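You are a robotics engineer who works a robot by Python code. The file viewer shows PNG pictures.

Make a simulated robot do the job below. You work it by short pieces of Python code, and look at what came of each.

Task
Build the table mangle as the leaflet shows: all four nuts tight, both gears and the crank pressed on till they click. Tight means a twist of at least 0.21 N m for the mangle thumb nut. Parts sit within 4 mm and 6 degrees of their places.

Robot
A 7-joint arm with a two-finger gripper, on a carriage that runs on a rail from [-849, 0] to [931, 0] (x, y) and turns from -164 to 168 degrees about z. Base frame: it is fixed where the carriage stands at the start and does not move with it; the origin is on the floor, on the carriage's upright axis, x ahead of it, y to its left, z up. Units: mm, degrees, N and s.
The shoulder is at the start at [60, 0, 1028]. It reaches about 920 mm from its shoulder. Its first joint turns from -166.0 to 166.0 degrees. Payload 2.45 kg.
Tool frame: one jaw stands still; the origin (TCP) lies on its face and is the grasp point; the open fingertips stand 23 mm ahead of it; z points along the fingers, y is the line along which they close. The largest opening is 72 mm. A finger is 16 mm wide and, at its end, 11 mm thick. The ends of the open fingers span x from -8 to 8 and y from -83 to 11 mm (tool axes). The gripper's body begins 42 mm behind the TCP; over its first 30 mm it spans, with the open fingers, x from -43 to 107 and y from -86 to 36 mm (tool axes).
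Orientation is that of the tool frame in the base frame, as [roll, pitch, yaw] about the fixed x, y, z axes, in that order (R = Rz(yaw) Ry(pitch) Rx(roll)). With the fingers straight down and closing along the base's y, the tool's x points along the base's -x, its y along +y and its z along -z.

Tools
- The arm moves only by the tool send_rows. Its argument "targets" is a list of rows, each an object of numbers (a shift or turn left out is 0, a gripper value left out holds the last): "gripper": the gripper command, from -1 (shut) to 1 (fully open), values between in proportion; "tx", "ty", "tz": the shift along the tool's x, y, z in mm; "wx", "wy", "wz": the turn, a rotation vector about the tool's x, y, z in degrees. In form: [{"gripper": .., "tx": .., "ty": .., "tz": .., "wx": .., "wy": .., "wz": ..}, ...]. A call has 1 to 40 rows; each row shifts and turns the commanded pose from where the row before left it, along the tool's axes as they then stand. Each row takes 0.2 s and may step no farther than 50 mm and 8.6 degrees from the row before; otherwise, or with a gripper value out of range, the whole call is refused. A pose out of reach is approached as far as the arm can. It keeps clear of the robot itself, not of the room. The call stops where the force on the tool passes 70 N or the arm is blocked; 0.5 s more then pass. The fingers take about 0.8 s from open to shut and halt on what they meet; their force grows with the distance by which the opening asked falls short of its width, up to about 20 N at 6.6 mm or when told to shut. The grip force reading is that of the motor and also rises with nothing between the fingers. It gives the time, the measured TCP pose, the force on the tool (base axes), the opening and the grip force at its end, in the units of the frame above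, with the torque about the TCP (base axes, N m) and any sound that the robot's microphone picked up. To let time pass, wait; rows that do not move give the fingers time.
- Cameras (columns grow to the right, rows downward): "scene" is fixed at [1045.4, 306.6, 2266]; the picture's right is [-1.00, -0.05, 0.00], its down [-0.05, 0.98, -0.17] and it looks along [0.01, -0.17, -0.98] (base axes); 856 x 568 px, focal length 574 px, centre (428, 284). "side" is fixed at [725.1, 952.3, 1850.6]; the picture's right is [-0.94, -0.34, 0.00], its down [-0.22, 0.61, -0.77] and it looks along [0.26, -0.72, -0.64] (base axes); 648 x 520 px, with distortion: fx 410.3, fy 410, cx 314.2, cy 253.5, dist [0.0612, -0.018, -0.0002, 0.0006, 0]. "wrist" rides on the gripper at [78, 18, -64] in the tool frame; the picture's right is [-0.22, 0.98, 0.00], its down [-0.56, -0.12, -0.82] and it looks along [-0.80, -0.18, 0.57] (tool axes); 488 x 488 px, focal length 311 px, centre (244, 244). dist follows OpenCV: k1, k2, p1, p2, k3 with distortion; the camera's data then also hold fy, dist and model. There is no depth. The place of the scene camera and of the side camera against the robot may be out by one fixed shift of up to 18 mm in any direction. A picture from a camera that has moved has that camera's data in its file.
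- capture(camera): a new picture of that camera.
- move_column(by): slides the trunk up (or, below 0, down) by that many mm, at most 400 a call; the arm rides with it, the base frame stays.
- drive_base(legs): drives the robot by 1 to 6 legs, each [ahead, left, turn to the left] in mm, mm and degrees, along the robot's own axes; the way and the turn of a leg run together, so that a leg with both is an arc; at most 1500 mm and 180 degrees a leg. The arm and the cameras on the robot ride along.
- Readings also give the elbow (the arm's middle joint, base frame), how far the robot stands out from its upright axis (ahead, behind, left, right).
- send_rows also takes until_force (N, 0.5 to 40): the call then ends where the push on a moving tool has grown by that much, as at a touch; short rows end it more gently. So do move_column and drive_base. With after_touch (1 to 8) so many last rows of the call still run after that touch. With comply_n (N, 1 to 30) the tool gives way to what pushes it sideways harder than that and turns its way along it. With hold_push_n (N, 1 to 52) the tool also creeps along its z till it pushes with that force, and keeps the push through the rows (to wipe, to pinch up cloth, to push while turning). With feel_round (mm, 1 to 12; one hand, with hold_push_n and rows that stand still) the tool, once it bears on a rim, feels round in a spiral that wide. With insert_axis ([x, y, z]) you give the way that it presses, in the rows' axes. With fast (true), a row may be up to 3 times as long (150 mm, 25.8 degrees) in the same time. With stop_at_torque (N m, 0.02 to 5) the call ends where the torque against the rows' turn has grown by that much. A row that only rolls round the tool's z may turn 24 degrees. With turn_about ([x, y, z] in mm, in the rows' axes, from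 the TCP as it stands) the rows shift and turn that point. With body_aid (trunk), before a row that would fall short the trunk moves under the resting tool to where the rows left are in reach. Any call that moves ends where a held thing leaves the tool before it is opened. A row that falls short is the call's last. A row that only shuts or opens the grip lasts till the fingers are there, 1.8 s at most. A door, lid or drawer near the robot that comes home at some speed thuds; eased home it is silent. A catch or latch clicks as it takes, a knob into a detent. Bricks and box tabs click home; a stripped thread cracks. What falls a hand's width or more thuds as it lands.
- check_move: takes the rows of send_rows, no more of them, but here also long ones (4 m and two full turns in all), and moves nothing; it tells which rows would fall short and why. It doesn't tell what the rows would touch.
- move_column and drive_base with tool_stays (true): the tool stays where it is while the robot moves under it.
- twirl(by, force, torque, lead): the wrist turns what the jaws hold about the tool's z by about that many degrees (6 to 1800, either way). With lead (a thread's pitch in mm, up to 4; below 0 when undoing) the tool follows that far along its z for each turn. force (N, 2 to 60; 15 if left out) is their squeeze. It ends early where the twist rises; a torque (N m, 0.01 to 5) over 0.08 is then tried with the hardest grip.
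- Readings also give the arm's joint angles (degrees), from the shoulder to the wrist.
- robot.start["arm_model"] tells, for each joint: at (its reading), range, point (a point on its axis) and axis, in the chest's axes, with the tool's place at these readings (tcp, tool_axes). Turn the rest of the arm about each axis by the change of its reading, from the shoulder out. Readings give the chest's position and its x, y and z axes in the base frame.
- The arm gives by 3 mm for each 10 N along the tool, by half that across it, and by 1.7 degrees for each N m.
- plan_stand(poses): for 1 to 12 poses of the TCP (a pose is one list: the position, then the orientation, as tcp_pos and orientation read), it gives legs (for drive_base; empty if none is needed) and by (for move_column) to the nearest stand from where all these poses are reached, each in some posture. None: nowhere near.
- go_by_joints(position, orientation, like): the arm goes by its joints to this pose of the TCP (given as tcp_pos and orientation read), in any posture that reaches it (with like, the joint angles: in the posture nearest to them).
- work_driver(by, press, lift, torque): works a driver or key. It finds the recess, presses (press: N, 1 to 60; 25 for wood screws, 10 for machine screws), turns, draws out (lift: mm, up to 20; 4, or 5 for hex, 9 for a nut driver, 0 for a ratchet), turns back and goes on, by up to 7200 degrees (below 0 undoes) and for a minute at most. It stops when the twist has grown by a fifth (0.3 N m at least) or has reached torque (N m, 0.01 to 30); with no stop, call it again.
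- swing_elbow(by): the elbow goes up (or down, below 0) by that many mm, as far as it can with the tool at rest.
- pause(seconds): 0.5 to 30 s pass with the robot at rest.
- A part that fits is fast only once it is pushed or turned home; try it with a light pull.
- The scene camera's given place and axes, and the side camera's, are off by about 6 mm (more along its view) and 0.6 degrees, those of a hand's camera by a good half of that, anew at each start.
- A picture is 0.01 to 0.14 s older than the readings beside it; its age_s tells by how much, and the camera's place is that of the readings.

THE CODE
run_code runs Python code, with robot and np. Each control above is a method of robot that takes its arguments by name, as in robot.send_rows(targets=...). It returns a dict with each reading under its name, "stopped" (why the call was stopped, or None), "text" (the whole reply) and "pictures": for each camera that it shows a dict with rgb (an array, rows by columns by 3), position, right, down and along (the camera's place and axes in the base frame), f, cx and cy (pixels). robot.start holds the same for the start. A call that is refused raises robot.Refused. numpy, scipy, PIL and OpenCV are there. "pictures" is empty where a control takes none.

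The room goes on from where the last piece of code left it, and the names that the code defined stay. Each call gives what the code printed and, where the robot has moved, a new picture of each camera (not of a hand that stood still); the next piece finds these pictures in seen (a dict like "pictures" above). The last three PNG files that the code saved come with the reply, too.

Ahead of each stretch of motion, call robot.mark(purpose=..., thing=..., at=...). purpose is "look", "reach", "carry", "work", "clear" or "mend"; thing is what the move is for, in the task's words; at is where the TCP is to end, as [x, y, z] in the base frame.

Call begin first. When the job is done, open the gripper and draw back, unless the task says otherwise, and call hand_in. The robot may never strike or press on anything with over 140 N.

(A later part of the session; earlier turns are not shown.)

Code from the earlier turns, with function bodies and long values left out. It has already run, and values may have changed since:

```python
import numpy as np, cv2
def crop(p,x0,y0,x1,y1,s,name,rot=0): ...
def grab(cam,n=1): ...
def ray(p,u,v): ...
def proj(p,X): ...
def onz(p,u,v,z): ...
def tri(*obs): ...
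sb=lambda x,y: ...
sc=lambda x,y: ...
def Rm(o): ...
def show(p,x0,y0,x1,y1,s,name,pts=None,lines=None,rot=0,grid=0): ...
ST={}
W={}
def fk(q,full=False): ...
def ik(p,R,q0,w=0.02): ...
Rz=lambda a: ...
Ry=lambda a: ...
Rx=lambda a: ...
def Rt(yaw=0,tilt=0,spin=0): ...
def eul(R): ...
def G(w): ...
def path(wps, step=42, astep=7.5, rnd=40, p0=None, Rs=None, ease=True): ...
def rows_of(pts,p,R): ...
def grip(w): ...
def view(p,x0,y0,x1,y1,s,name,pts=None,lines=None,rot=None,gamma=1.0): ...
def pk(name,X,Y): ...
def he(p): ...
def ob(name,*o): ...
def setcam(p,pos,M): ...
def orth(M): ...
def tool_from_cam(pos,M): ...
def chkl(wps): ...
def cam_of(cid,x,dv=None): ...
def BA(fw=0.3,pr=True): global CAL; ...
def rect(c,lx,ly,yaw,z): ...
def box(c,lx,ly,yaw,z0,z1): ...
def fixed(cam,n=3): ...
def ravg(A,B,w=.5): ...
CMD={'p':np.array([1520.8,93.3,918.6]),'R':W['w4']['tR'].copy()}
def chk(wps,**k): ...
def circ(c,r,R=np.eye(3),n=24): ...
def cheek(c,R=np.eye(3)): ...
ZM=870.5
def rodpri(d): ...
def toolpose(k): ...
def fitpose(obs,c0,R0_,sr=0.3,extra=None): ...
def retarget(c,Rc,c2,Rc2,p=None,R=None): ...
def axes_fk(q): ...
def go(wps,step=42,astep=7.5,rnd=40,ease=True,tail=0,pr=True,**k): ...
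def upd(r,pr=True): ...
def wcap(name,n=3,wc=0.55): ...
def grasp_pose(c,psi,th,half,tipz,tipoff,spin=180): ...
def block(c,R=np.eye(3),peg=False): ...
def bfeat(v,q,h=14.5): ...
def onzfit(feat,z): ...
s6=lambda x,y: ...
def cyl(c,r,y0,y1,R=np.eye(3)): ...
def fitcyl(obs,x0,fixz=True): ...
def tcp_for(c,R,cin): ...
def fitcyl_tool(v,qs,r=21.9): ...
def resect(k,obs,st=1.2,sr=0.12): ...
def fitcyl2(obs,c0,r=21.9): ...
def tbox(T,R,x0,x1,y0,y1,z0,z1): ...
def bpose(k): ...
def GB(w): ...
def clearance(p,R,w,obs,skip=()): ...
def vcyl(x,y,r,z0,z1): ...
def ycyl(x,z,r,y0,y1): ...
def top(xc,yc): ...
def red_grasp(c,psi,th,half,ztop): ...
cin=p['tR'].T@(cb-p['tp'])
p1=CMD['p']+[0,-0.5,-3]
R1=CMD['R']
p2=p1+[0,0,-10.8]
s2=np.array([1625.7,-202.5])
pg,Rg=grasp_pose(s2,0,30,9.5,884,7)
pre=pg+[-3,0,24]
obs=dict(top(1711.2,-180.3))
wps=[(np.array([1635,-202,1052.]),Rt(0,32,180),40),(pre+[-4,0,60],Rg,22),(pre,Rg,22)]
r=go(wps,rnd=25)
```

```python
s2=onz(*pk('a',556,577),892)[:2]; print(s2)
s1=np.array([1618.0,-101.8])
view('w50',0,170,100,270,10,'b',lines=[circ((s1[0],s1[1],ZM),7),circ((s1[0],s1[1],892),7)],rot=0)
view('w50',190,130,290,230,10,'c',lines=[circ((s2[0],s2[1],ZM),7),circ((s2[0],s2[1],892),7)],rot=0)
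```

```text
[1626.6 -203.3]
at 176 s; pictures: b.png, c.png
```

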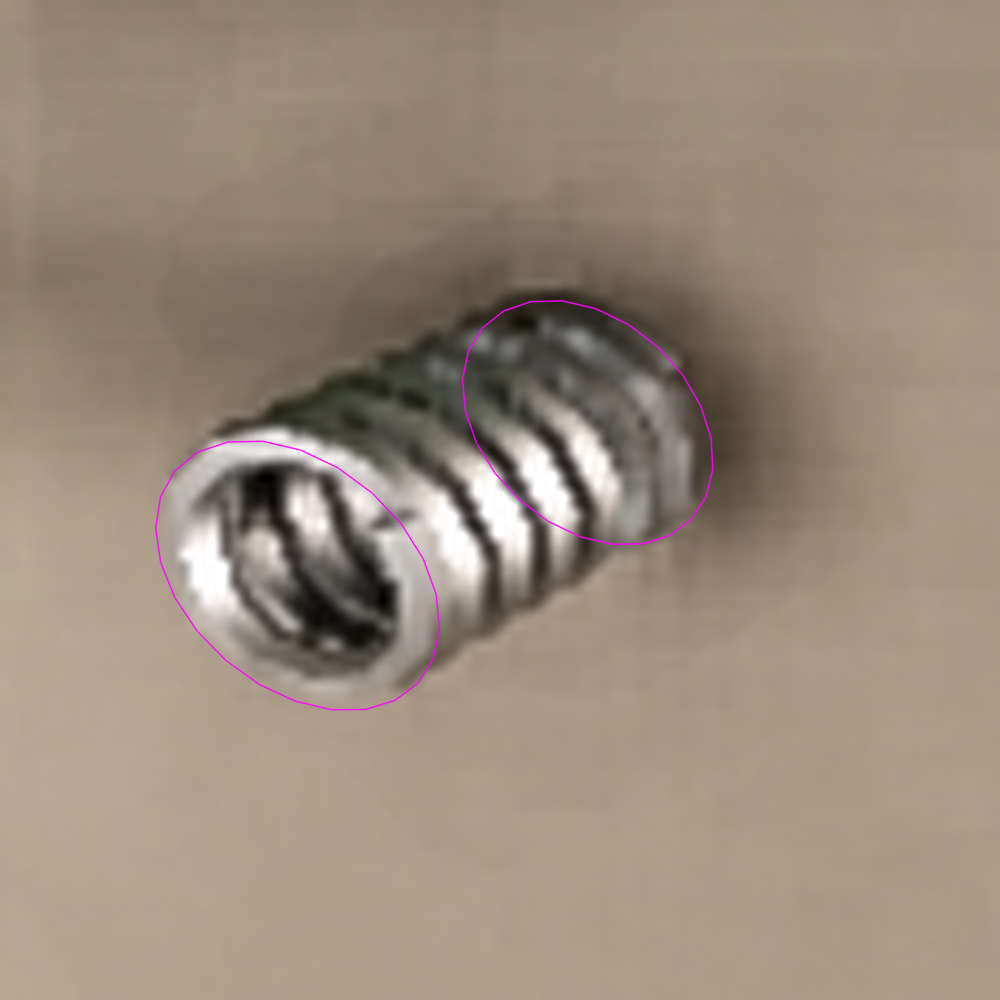

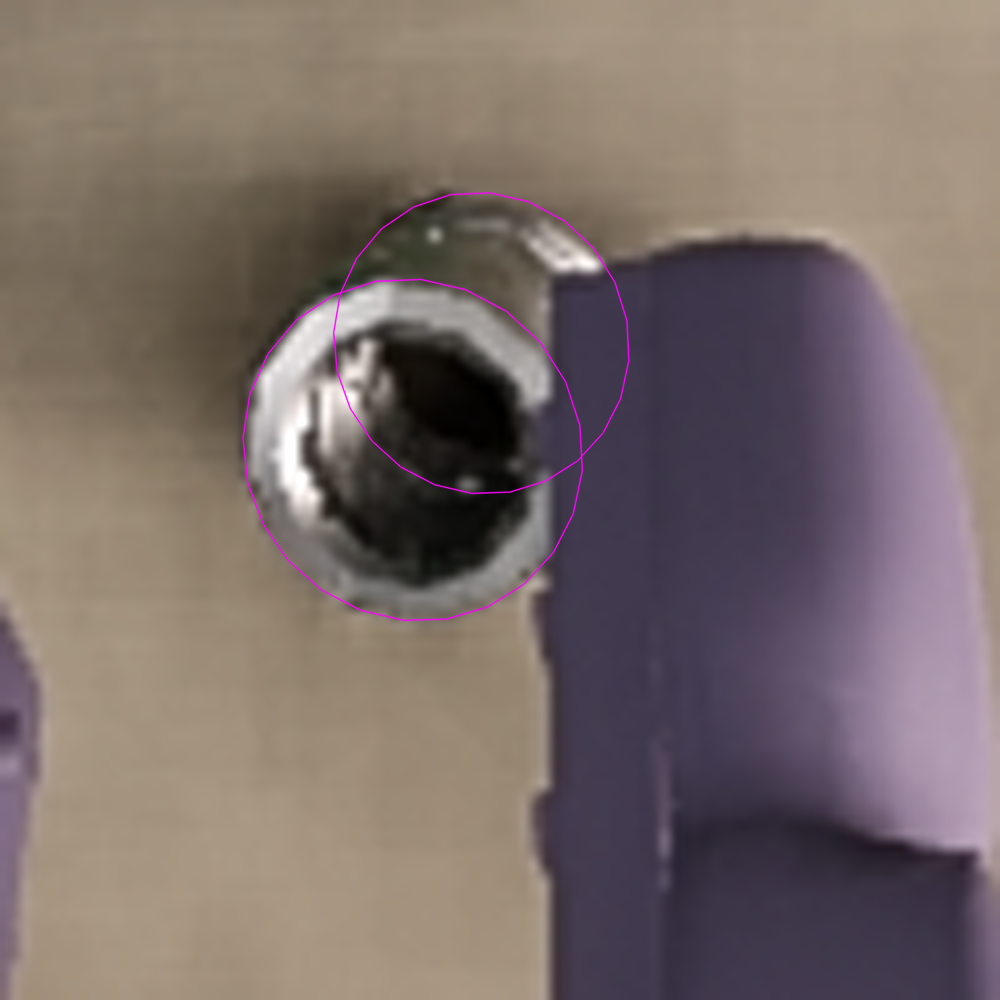

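```python
s1=np.array([1618.6,-101.7])
pg,Rg=grasp_pose(s2,0,30,10,883,6)
r=go([(pg,Rg)],step=14,until_force=4); print(r['stopped'])
if not r['stopped']:
    r=go([(pg-2.4*Rg[:,1],Rg)],ease=False)
    grip(0)
wcap('w51')
view('w51',180,120,300,240,8,'a',lines=[circ((s2[0],s2[1],ZM),7),circ((s2[0],s2[1],892),7)],rot=0)
```

```text
t 177.4 p [1618.9, -213.9, 903.7] o [-180.0, -30.1, -0.2] F [0.1, -0.7, 0.0] T [0.01, 0.01, 0.02] w 21.6 gf 0.0 q [53.9, 74.5, 60.5, 87.7, 99.2, -42.3, 49.6] []
  cmd [1621.1 -213.3  902.9] reading-cmd [-2.18, -0.63, 0.78] [-0.0, -0.1, -0.2]
None
t 177.9 p [1620.1, -210.8, 904.2] o [-180.0, -30.1, -0.2] F [-0.3, -0.2, -0.6] T [-0.01, 0.0, 0.0] w 21.6 gf 0.0 q [53.8, 74.4, 60.4, 87.9, 99.0, -42.2, 50.1] []
  cmd [1621.1 -210.9  902.9] reading-cmd [-0.98, 0.07, 1.28] [-0.0, -0.1, -0.2]
t 178.5 p [1620.0, -210.9, 904.2] o [-180.0, -30.1, -0.2] F [-0.2, 0.2, -0.7] T [-0.03, 0.0, 0.01] w 13.4 gf 20.1 q [53.8, 74.4, 60.4, 87.9, 99.0, -42.2, 50.1] ['mean force: [-0.09, 0.2, 0.03]']
w51 cam-cmd [-1.11, 0.46, 0.17] read-cmd [-1.08, -0.03, 1.28]
at 179 s; pictures: scene, wrist, side, a.png
```

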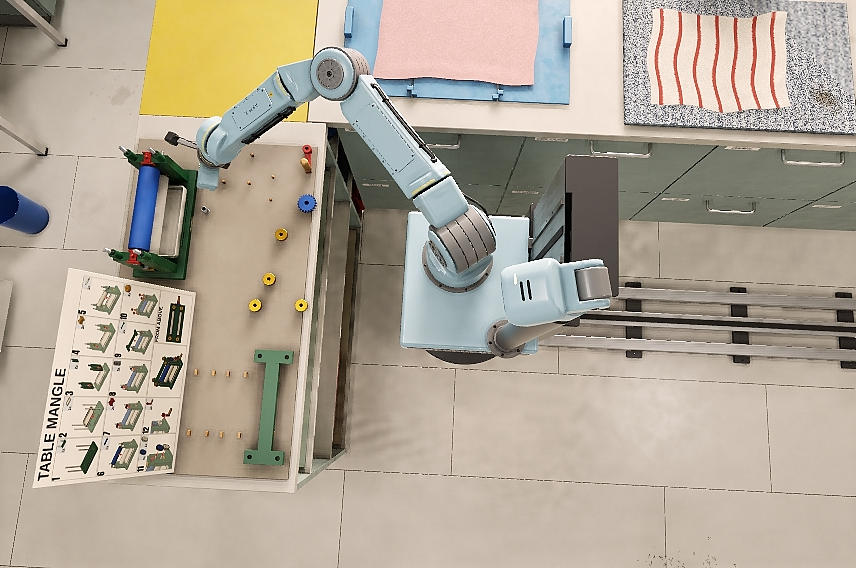

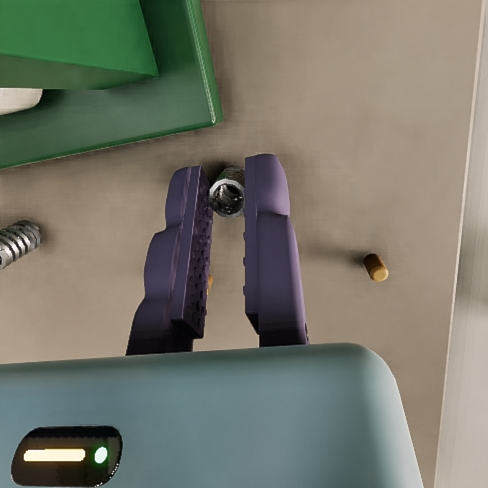

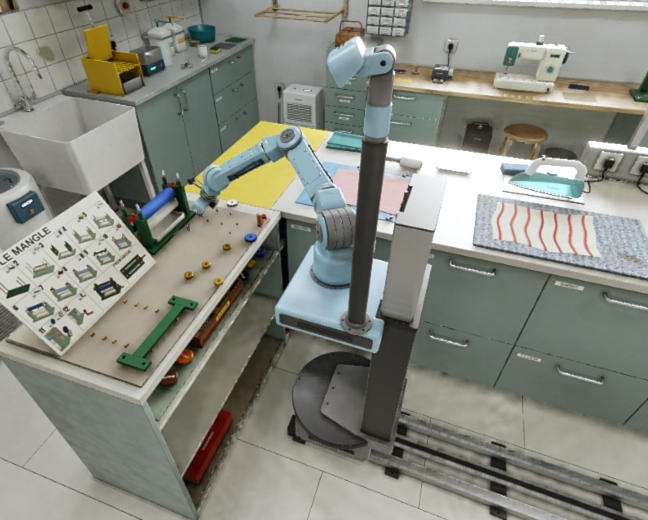

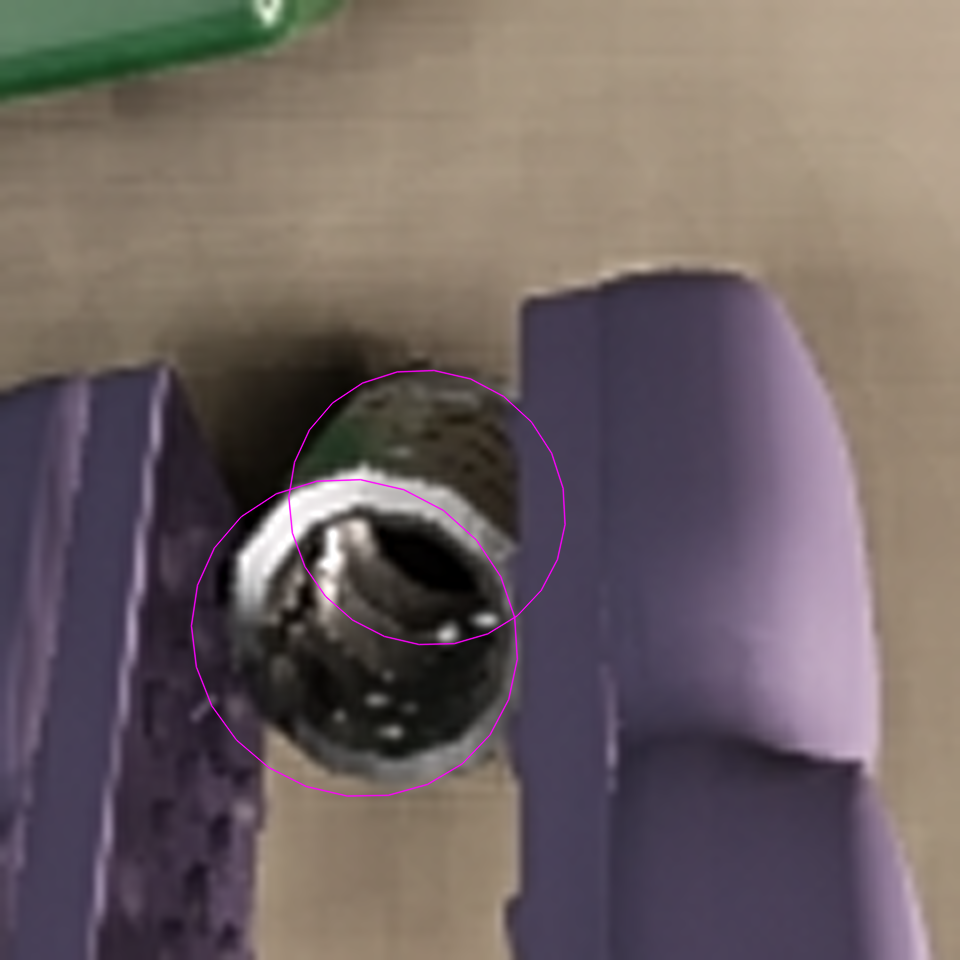

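```python
p=W['w51']; st=onz(*pk('a',388,623),891.5); print(st)
sin_=p['tR'].T@(np.array([st[0],st[1],ZM])-p['tp']); print(sin_)
pegR=onz(W['w49'],100+392/4,690/4,1015.5); pegL=onz(W['w44'],100+399/4,673/4,1015.5); print(pegR,pegL)
RP=Rt(0,30,180)
pP=tcp_for([pegR[0],pegR[1],1022],RP,sin_); print(pP)
wps=[(CMD['p']+[-3,0,70],CMD['R']),(np.array([1635,-200,1112.]),RP),(pP+[0,0,62],RP),(pP,RP)]
for pp,RR,w in path(wps,p0=CMD['p'],Rs=CMD['R'],rnd=25,step=20)[0]:
    c=clearance(pp,RR,13.4,obs); k=min(c,key=lambda k:c[k][1]); print(np.round(pp),np.round(pp+RR@sin_),k,c[k])
print(clearance(pP-[0,0,12],RP,13.4,obs))
```

```text
[1627.1 -204.8  891.5]
[-10.9  -6.   31.6]
[1710.4 -180.2 1015.5] [1710.7   50.8 1015.5]
[1704.  -186.2 1054.8]
[1621. -211.  912.] [1627. -205.  879.] cheek ('cam', 21.6)
[1620. -211.  931.] [1626. -205.  898.] postn ('cam', 22.6)
[1619. -211.  949.] [1625. -205.  916.] postn ('cam', 22.9)
[1619. -211.  968.] [1625. -205.  935.] rodn ('cam', 27.3)
[1620. -210.  986.] [1626. -204.  953.] rodn ('cam', 27.5)
[1622. -208. 1005.] [1628. -202.  972.] cheek ('mov', 26.2)
[1624. -207. 1023.] [1631. -201.  990.] cheek ('mov', 23.9)
[1626. -206. 1041.] [1633. -200. 1008.] postn ('mov', 25.4)
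[1629. -204. 1060.] [1635. -198. 1027.] postn ('mov', 24.1)
[1631. -203. 1078.] [1637. -197. 1045.] rodn ('mov', 25.9)
[1634. -201. 1096.] [1640. -195. 1063.] rodn ('mov', 25.1)
[1642. -199. 1108.] [1648. -193. 1075.] rodn ('mov', 26.7)
[1656. -196. 1113.] [1662. -190. 1081.] rodn ('mov', 24.6)
[1674. -192. 1115.] [1680. -186. 1082.] rodn ('mov', 21.3)
[1690. -189. 1114.] [1697. -183. 1081.] rodn ('mov', 24.3)
[1701. -187. 1107.] [1707. -181. 1074.] rodn ('fix', 26.4)
[1704. -186. 1092.] [1710. -180. 1059.] rodf ('fix', 18.8)
[1704. -186. 1073.] [1710. -180. 1041.] rodn ('fix', 12.9)
[1704. -186. 1060.] [1710. -180. 1028.] rodn ('fix', 7.1)
[1704. -186. 1055.] [1710. -180. 1022.] rodn ('fix', 4.8)
{'rodn': ('fix', 1.9), 'rodf': ('fix', 19.9), 'postn': ('fix', 9.5), 'postf': ('fix', 12.7), 'cheek': ('fix', 18.0), 'shaft': ('fix', 29.1), 'roller': ('mov', 7.3)}
at 179 s; pictures: none, as the robot has not moved
```

```python
robot.mark(purpose='carry',thing='spring',at=[float(v) for v in pP+[0,0,-12]])
wps=[(CMD['p']+[-3,0,70],CMD['R']),(np.array([1635,-200,1114.]),RP),(pP+[0,0,64],RP),(pP,RP)]
r=go(wps,rnd=25)
def spr(p): 
    c=p['tp']+p['tR']@sin_; return [circ(c,7),circ(c+[0,0,21],7)]
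p=wcap('w52')
view('w52',140,90,300,250,7,'a',lines=spr(p)+block([pegR[0],pegR[1],994.4],np.eye(3),True),rot=0)
view('w52',140,90,300,250,7,'b',rot=0)
```

```text
t 181.1 p [1703.2, -185.6, 1055.1] o [-180.0, -30.1, -0.2] F [-0.2, -1.2, -0.3] T [0.0, -0.03, -0.03] w 13.4 gf 20.3 q [43.0, 68.3, 68.2, 64.8, 126.1, -61.0, 35.4] []
  cmd [1704.  -186.2 1054.8] reading-cmd [-0.8, 0.58, 0.32] [-0.0, -0.1, -0.2]
w52 cam-cmd [-0.5, 0.41, 1.93] read-cmd [-0.8, 0.58, 0.32]
at 181 s; pictures: scene, wrist, side, a.png, b.png
```

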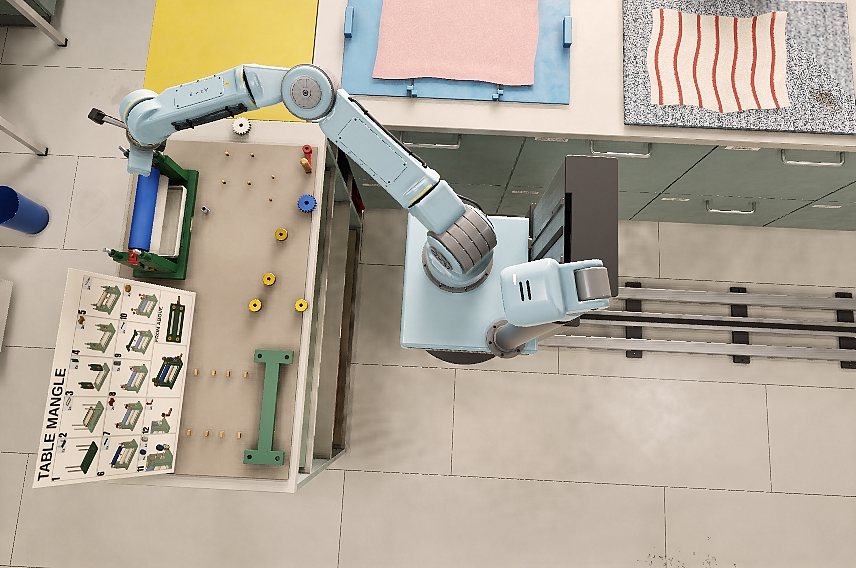

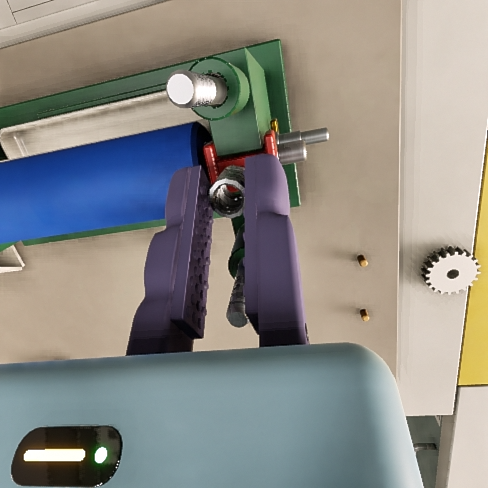

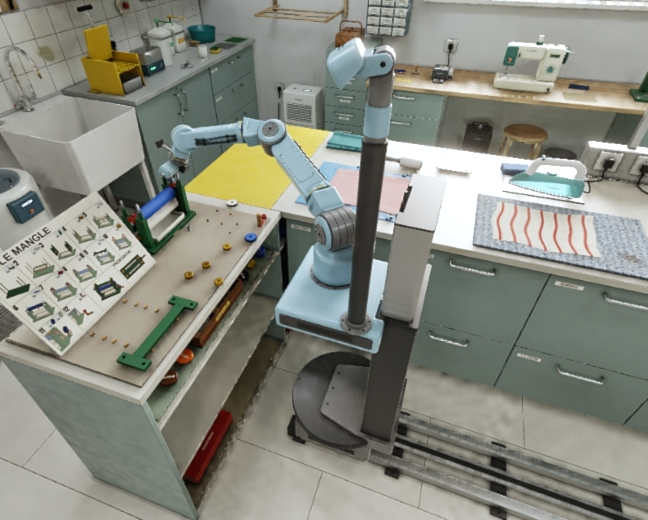

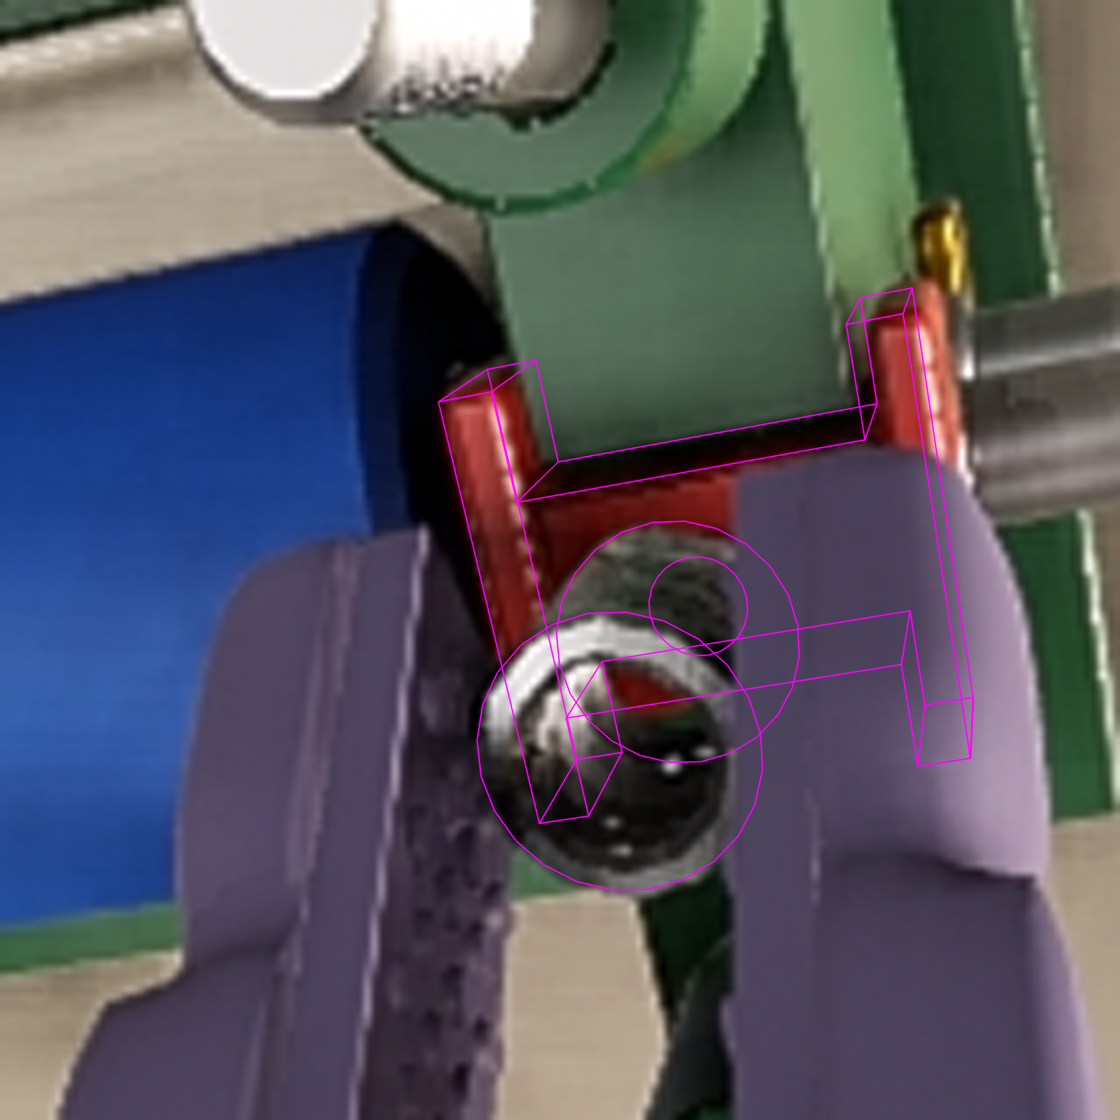

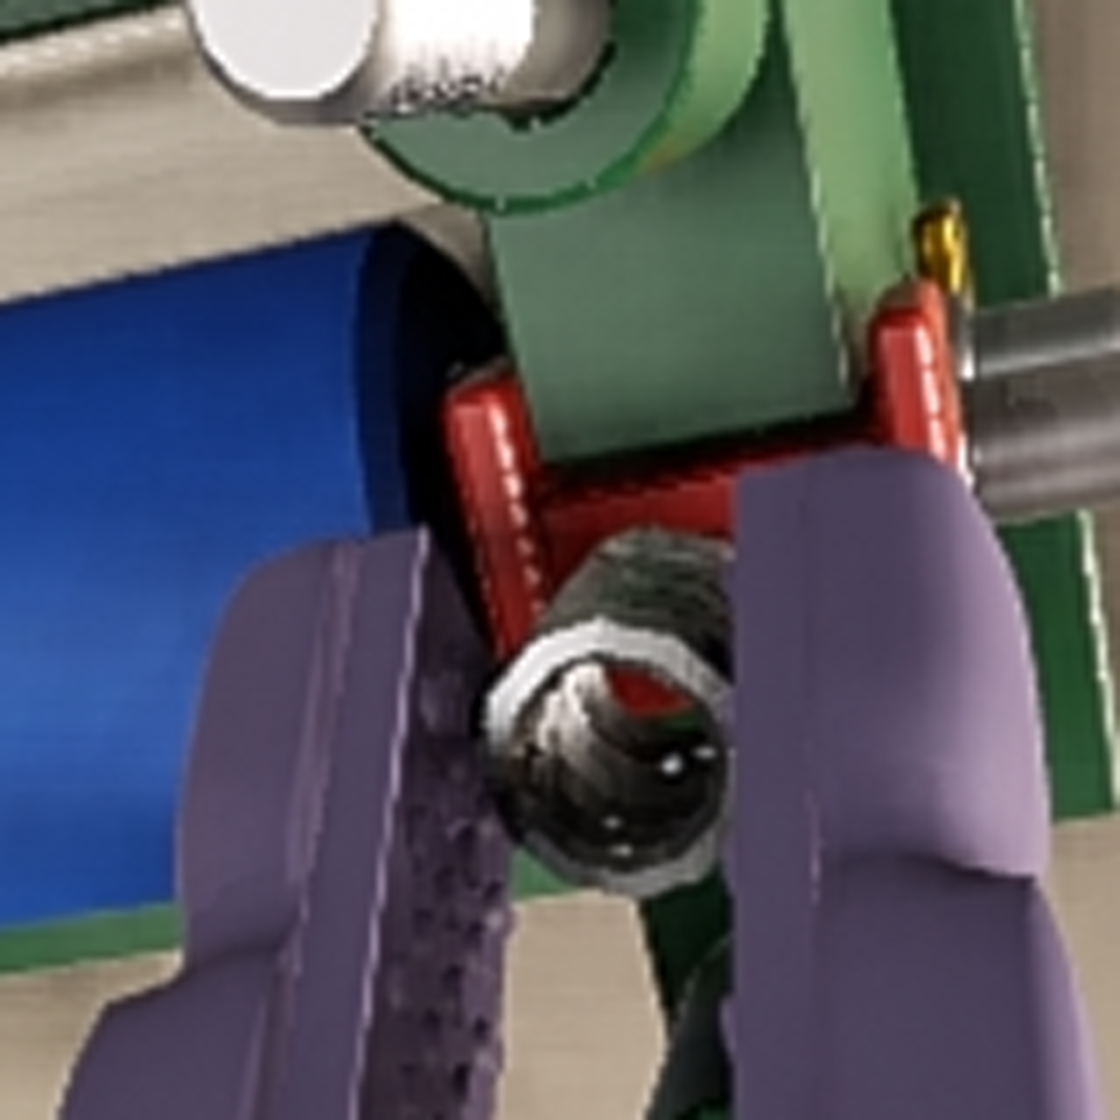

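```python
p1=CMD['p']+[0.3,-0.9,-3]; p2=p1+[0,0,-10.5]
r=go([(p1,RP),(p2,RP)],step=4,rnd=0,until_force=2)
print(r['stopped'], CMD['p']+RP@sin_)
p=wcap('w53')
view('w53',140,90,300,250,7,'a',lines=spr(p)+block([pegR[0],pegR[1]-1,994.4],np.eye(3),True),rot=0)
```

```text
t 182.2 p [1702.6, -186.7, 1052.9] o [-180.0, -30.1, -0.2] F [-0.2, -0.4, -0.5] T [-0.03, 0.04, 0.0] w 13.4 gf 19.3 q [43.0, 68.4, 68.1, 64.9, 126.1, -60.9, 35.4] ["stopped in row 3: the force on the tool changed by as much as was asked; the commanded pose now lies on the row's line, as far along as the tool got"]
  cmd [1704.2 -186.7 1053. ] reading-cmd [-1.56, -0.03, -0.08] [-0.0, -0.1, -0.2]
stopped in row 3: the force on the tool changed by as much as was asked; the commanded pose now lies on the row's line, as far along as the tool got [1710.6 -180.7 1020.2]
w53 cam-cmd [-0.89, 1.67, 1.51] read-cmd [-1.56, -0.03, -0.08]
at 182 s; pictures: scene, wrist, side, a.png
```

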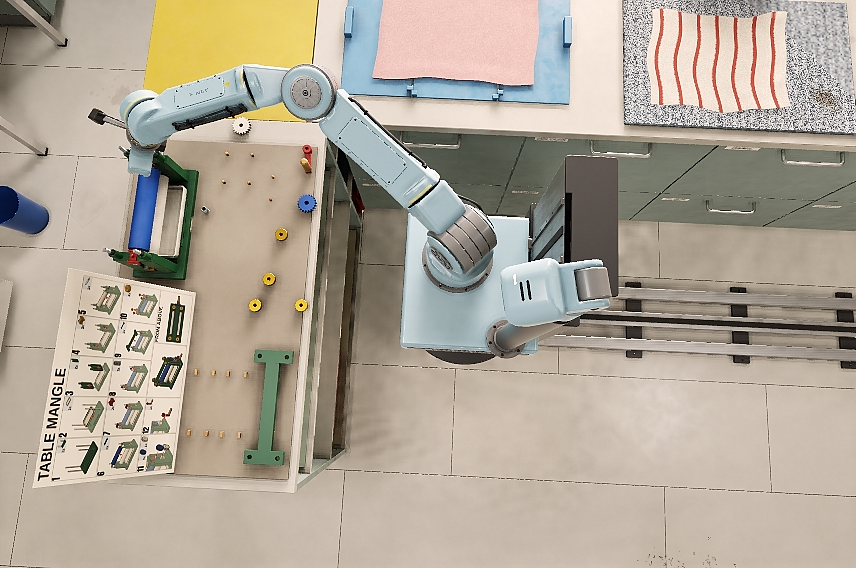

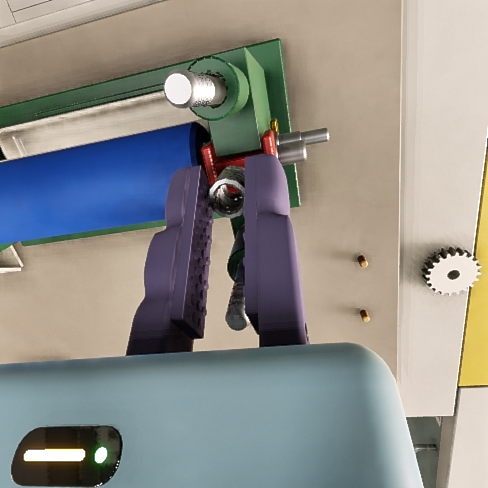

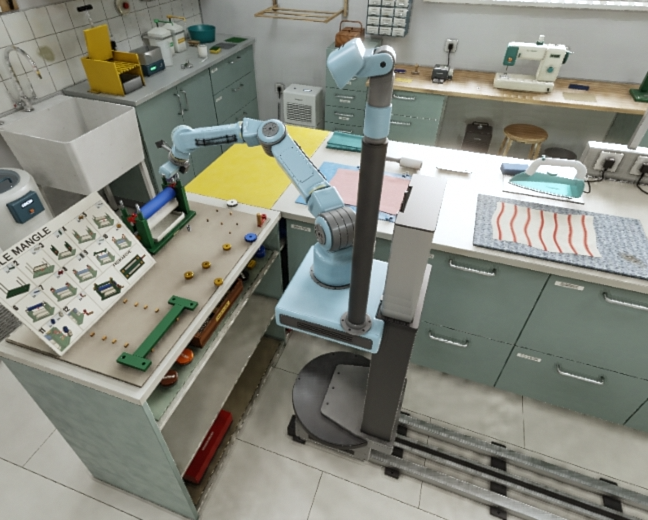

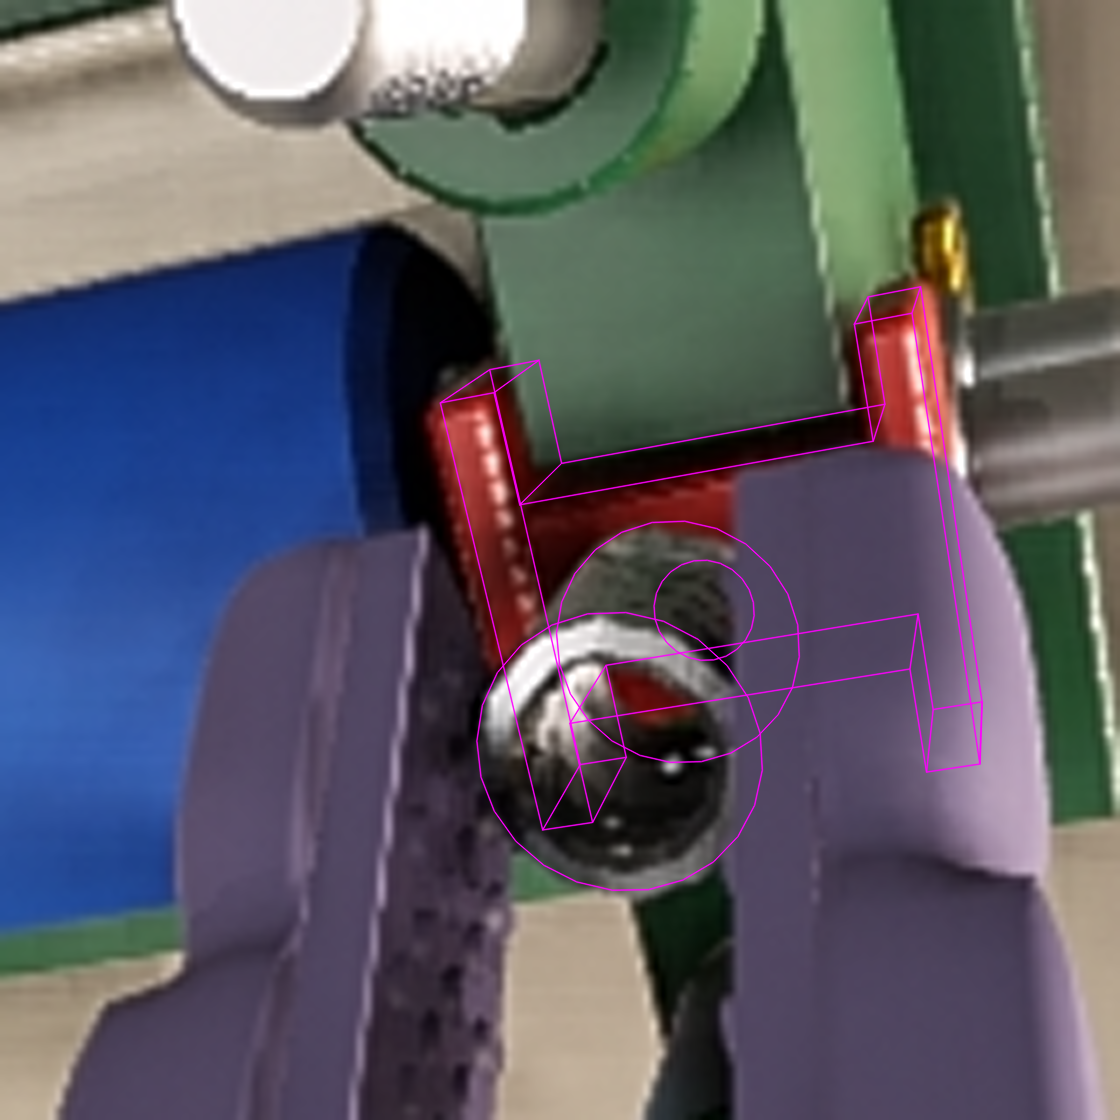

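```python
view('w49',140,110,260,230,9,'a',rot=0)
view('w44',140,110,260,230,9,'b',rot=0)
print(ST['r']['text'])
```

```text
clock: 182.2
tcp_pos: [1702.6, -186.7, 1052.9]
orientation: [-180.0, -30.1, -0.2]
contact_force: [-0.2, -0.4, -0.5]
ft_torque: [-0.03, 0.04, 0.0]
width: 13.4
gripper_force: 19.3
joint angles: [43.0, 68.4, 68.1, 64.9, 126.1, -60.9, 35.4]
elbow: [1289.9, -237.5, 1244.4]
joints allow a turn about the tool's z of: [160.0, -220.0]
trunk travel left (down, up): [-591.0, -1.0]
robot x, y, heading: [932.1, 0.8, -0.2]
stands out: [834.0, 1989.0, 232.0, 317.0]
chest position: [927.6, 0.8, 1106.9]
chest axes: [[1.0, -0.006, 0.0], [0.006, 1.0, 0.0], [0.0, 0.0, 1.0]]
stopped in row 3: the force on the tool changed by as much as was asked; the commanded pose now lies on the row's line, as far along as the tool got
at 182 s; pictures: a.png, b.png
```

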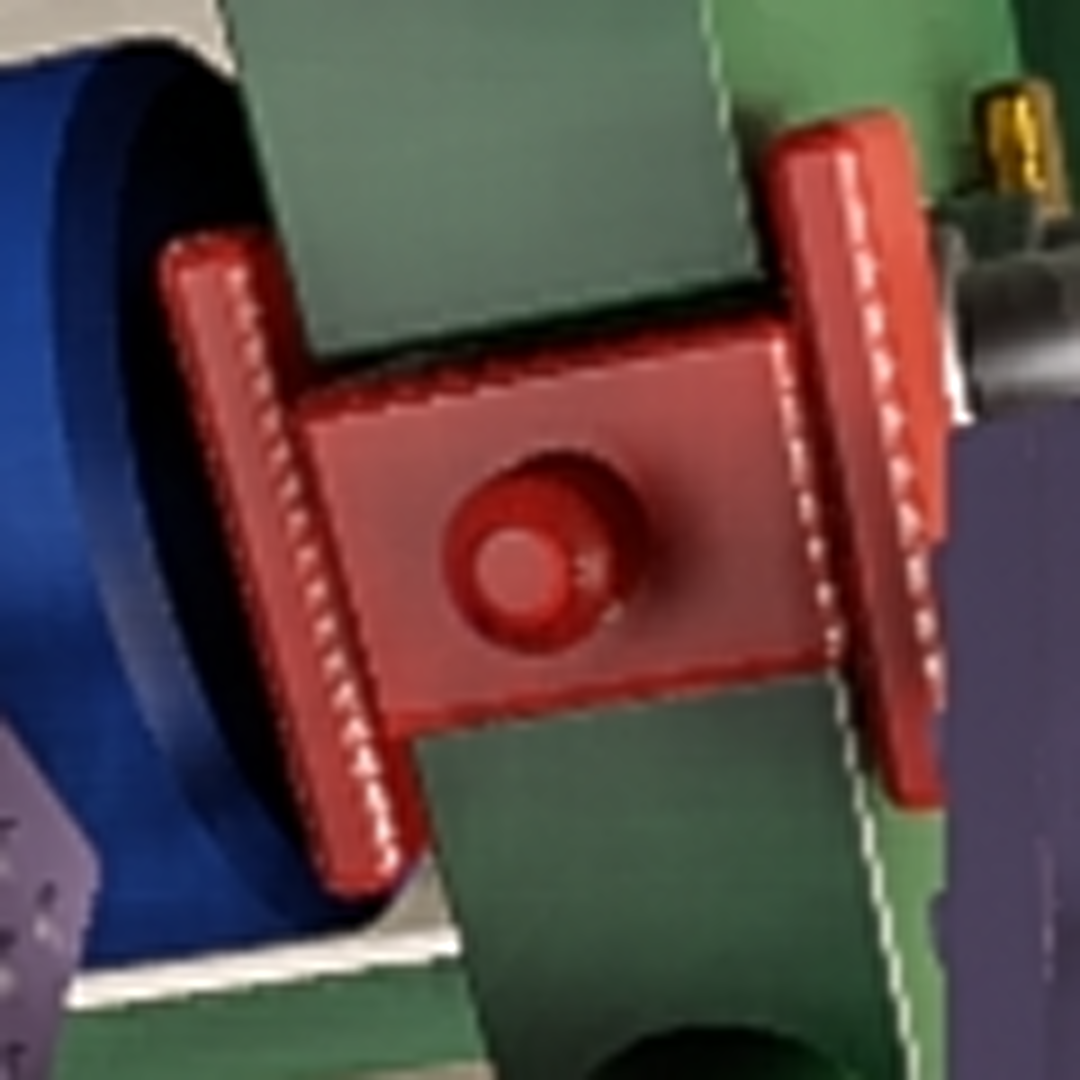

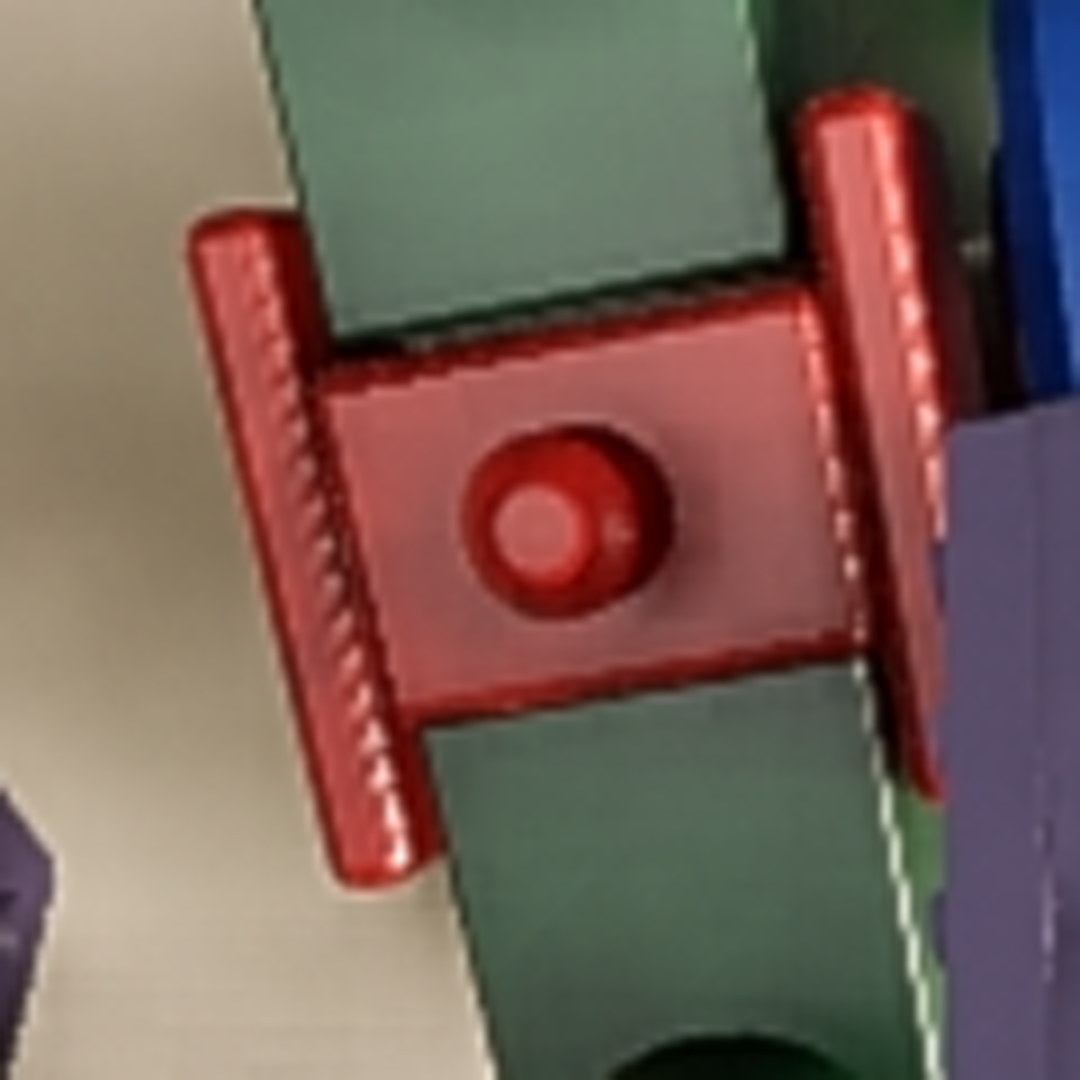

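```python
for v,q,c0 in (('a',[(160,255),(328,903),(853,128),(296,418),(380,748),(785,325),(843,668)],[1710.4,-180.5,995]),('b',[(188,228),(340,893),(898,100),(322,390),(400,730),(812,290),(868,648)],[1710.7,50.5,995])):
    cb,Rb=fitpose(bfeat(v,q),np.array(c0),np.eye(3),sr=1.0); print(np.round(cb,1),np.round(eul(Rb),1))
# peg: top flat centre & base circle centre
for v,t,b in (('a',(520,572),(558,545)),('b',(537,530),(578,520))):
    B=onz(*pk(v,*b),1010.5); p,u,w=pk(v,*t)
    zs=np.arange(1011,1025,.25); d=[np.linalg.norm(onz(p,u,w,z)[:2]-B[:2]) for z in zs]; print(B,zs[np.argmin(d)],min(d))
```

```text
res px [0.1, 0.9, 0.2, -0.0, -0.3, 0.3, -0.9, -0.3, -1.0, -0.6, 0.7, -0.0, 1.4, -0.0]
[1710.4 -181.8  998.3] [-0.3  0.4 -0.1]
res px [0.3, 0.5, 0.2, -0.1, -1.0, -0.1, -0.9, -0.3, -1.3, -0.5, 1.5, 0.6, 1.9, 0.0]
[1710.4   49.1  997.7] [-0.1  0.2 -0.1]
[1710.2 -180.4 1010.5] 1016.75 0.028040104176040758
[1710.5   50.5 1010.5] 1016.75 0.08641642355445481
at 182 s; pictures: none, as the robot has not moved
```

```python
p1=CMD['p']+[0.4,-0.7,-2]; p2=p1+[0,0,-6.5]
r=go([(p1,RP),(p2,RP)],step=3,rnd=0,until_force=3)
print(r['stopped'], CMD['p']+RP@sin_)
p=wcap('w54')
view('w54',140,90,300,250,7,'a',lines=spr(p)+block([1710.5,-181.5,997.5],np.eye(3),True),rot=0)
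```

```text
t 183.4 p [1702.8, -187.3, 1046.8] o [-180.0, -30.1, -0.2] F [0.0, 0.1, 1.0] T [0.0, -0.02, -0.02] w 13.4 gf 19.4 q [43.1, 68.9, 67.7, 65.1, 125.5, -60.1, 35.3] []
  cmd [1704.6 -187.4 1044.5] reading-cmd [-1.76, 0.07, 2.32] [-0.0, -0.1, -0.2]
None [1711.  -181.4 1011.7]
w54 cam-cmd [-0.86, 0.18, 3.62] read-cmd [-1.76, 0.07, 2.32]
at 183 s; pictures: scene, wrist, side, a.png
```

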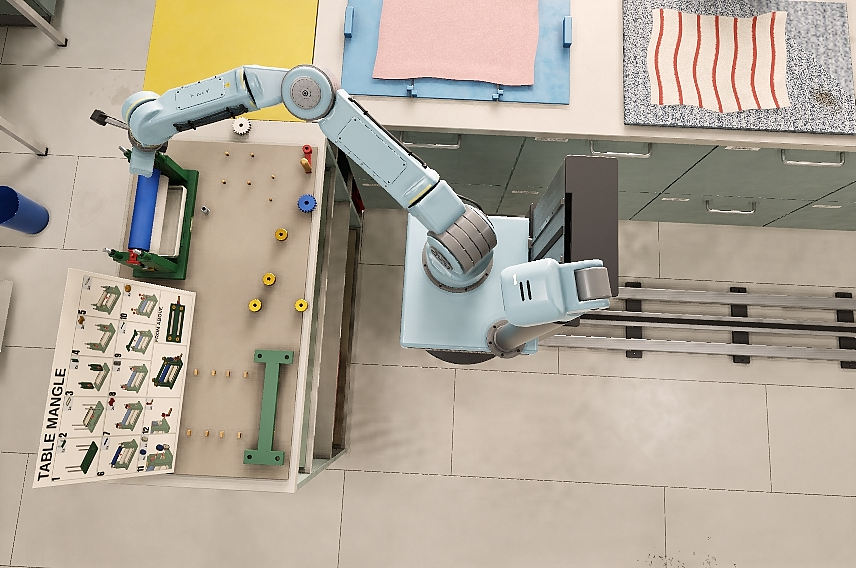

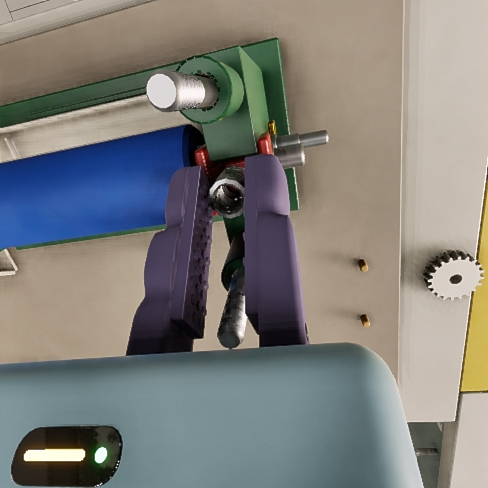

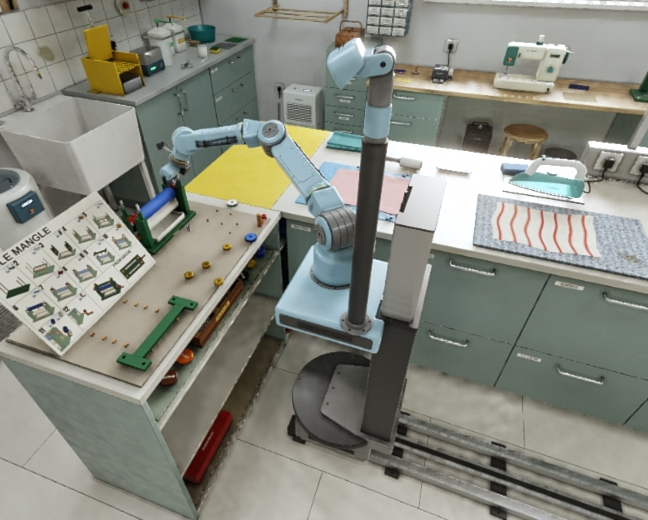

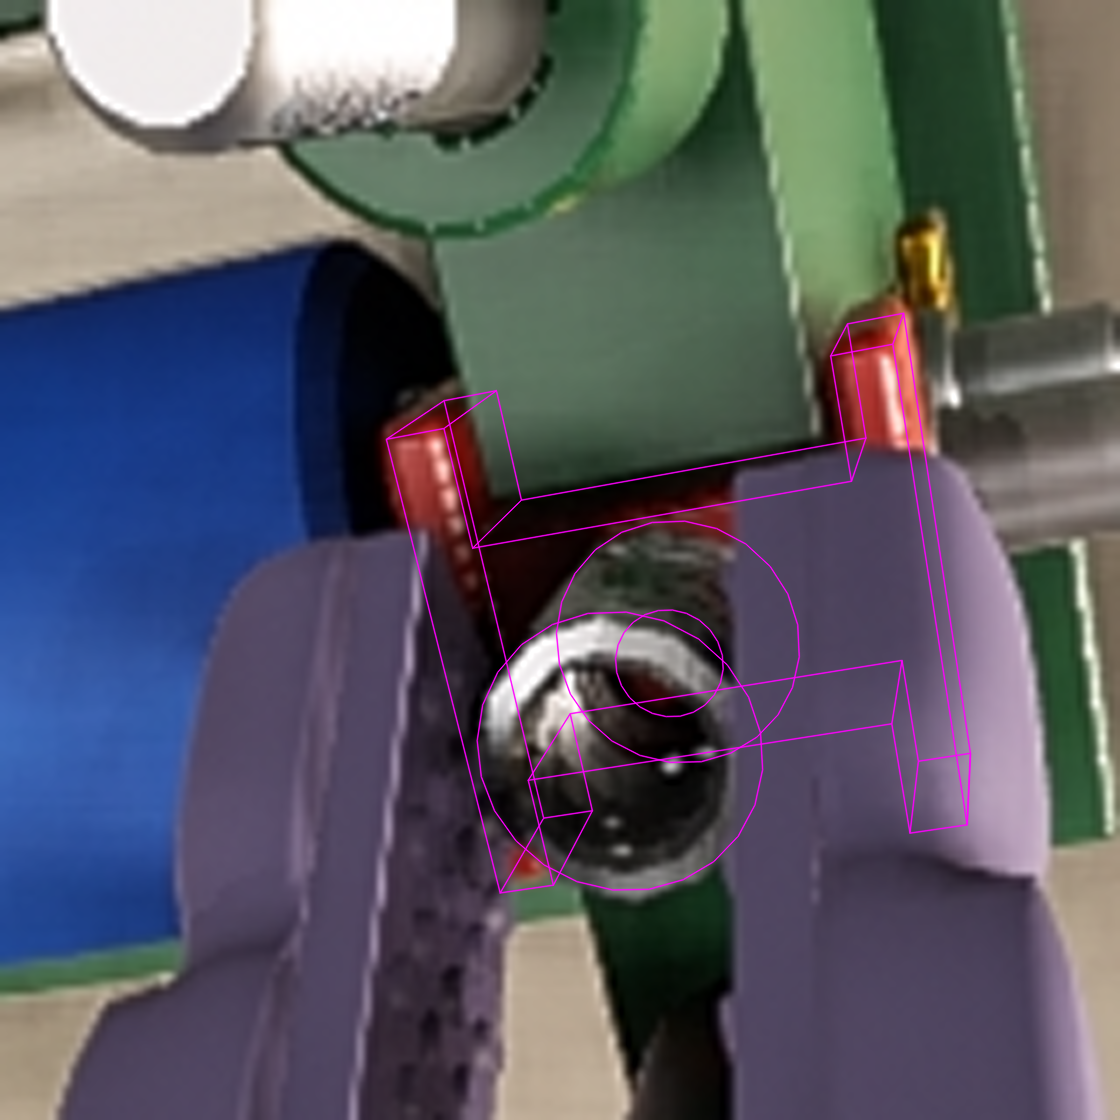

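```python
r=go([(CMD['p']+[0,0,-2],RP)],step=2,rnd=0,until_force=3)
robot.mark(purpose='clear',thing='spring',at=[float(v) for v in CMD['p']+[-20,-2.5,35]])
grip(23)
r=go([(CMD['p']+[0,-2.5,1],RP,23),(CMD['p']+[-14,-3,28],RP,23)],step=20,rnd=0)
p=wcap('w55')
view('w55',140,50,340,250,6,'a',lines=[circ((1710.5,-181.2,1010.5),7),circ((1710.5,-181.2,1032),7)],rot=0)
```

```text
t 184.4 p [1702.6, -187.4, 1046.8] o [-180.0, -30.1, -0.2] F [0.5, -0.7, 0.8] T [0.01, 0.0, 0.0] w 13.4 gf 19.8 q [43.1, 68.9, 67.7, 65.1, 125.5, -60.0, 35.3] ["stopped in row 2: the force on the tool changed by as much as was asked; the commanded pose now lies on the row's line, as far along as the tool got"]
  cmd [1704.6 -187.4 1044.5] reading-cmd [-1.96, -0.03, 2.32] [-0.0, -0.1, -0.2]
t 185.0 p [1702.6, -187.3, 1046.7] o [-180.0, -30.1, -0.2] F [0.5, 0.4, 0.1] T [-0.01, 0.0, -0.04] w 22.6 gf 0.1 q [43.1, 68.9, 67.7, 65.1, 125.5, -60.0, 35.3] ['mean force: [-0.1, -0.4, 0.27]']
t 186.1 p [1689.2, -190.9, 1073.7] o [-180.0, -30.1, -0.2] F [-0.2, 0.0, 0.5] T [-0.02, -0.01, -0.01] w 22.6 gf 0.0 q [45.2, 65.7, 68.6, 67.8, 127.8, -61.3, 35.7] []
  cmd [1690.6 -190.4 1072.5] reading-cmd [-1.36, -0.53, 1.22] [-0.0, -0.1, -0.2]
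w55 cam-cmd [-1.58, 0.63, 1.83] read-cmd [-1.36, -0.53, 1.22]
at 186 s; pictures: scene, wrist, side, a.png
```

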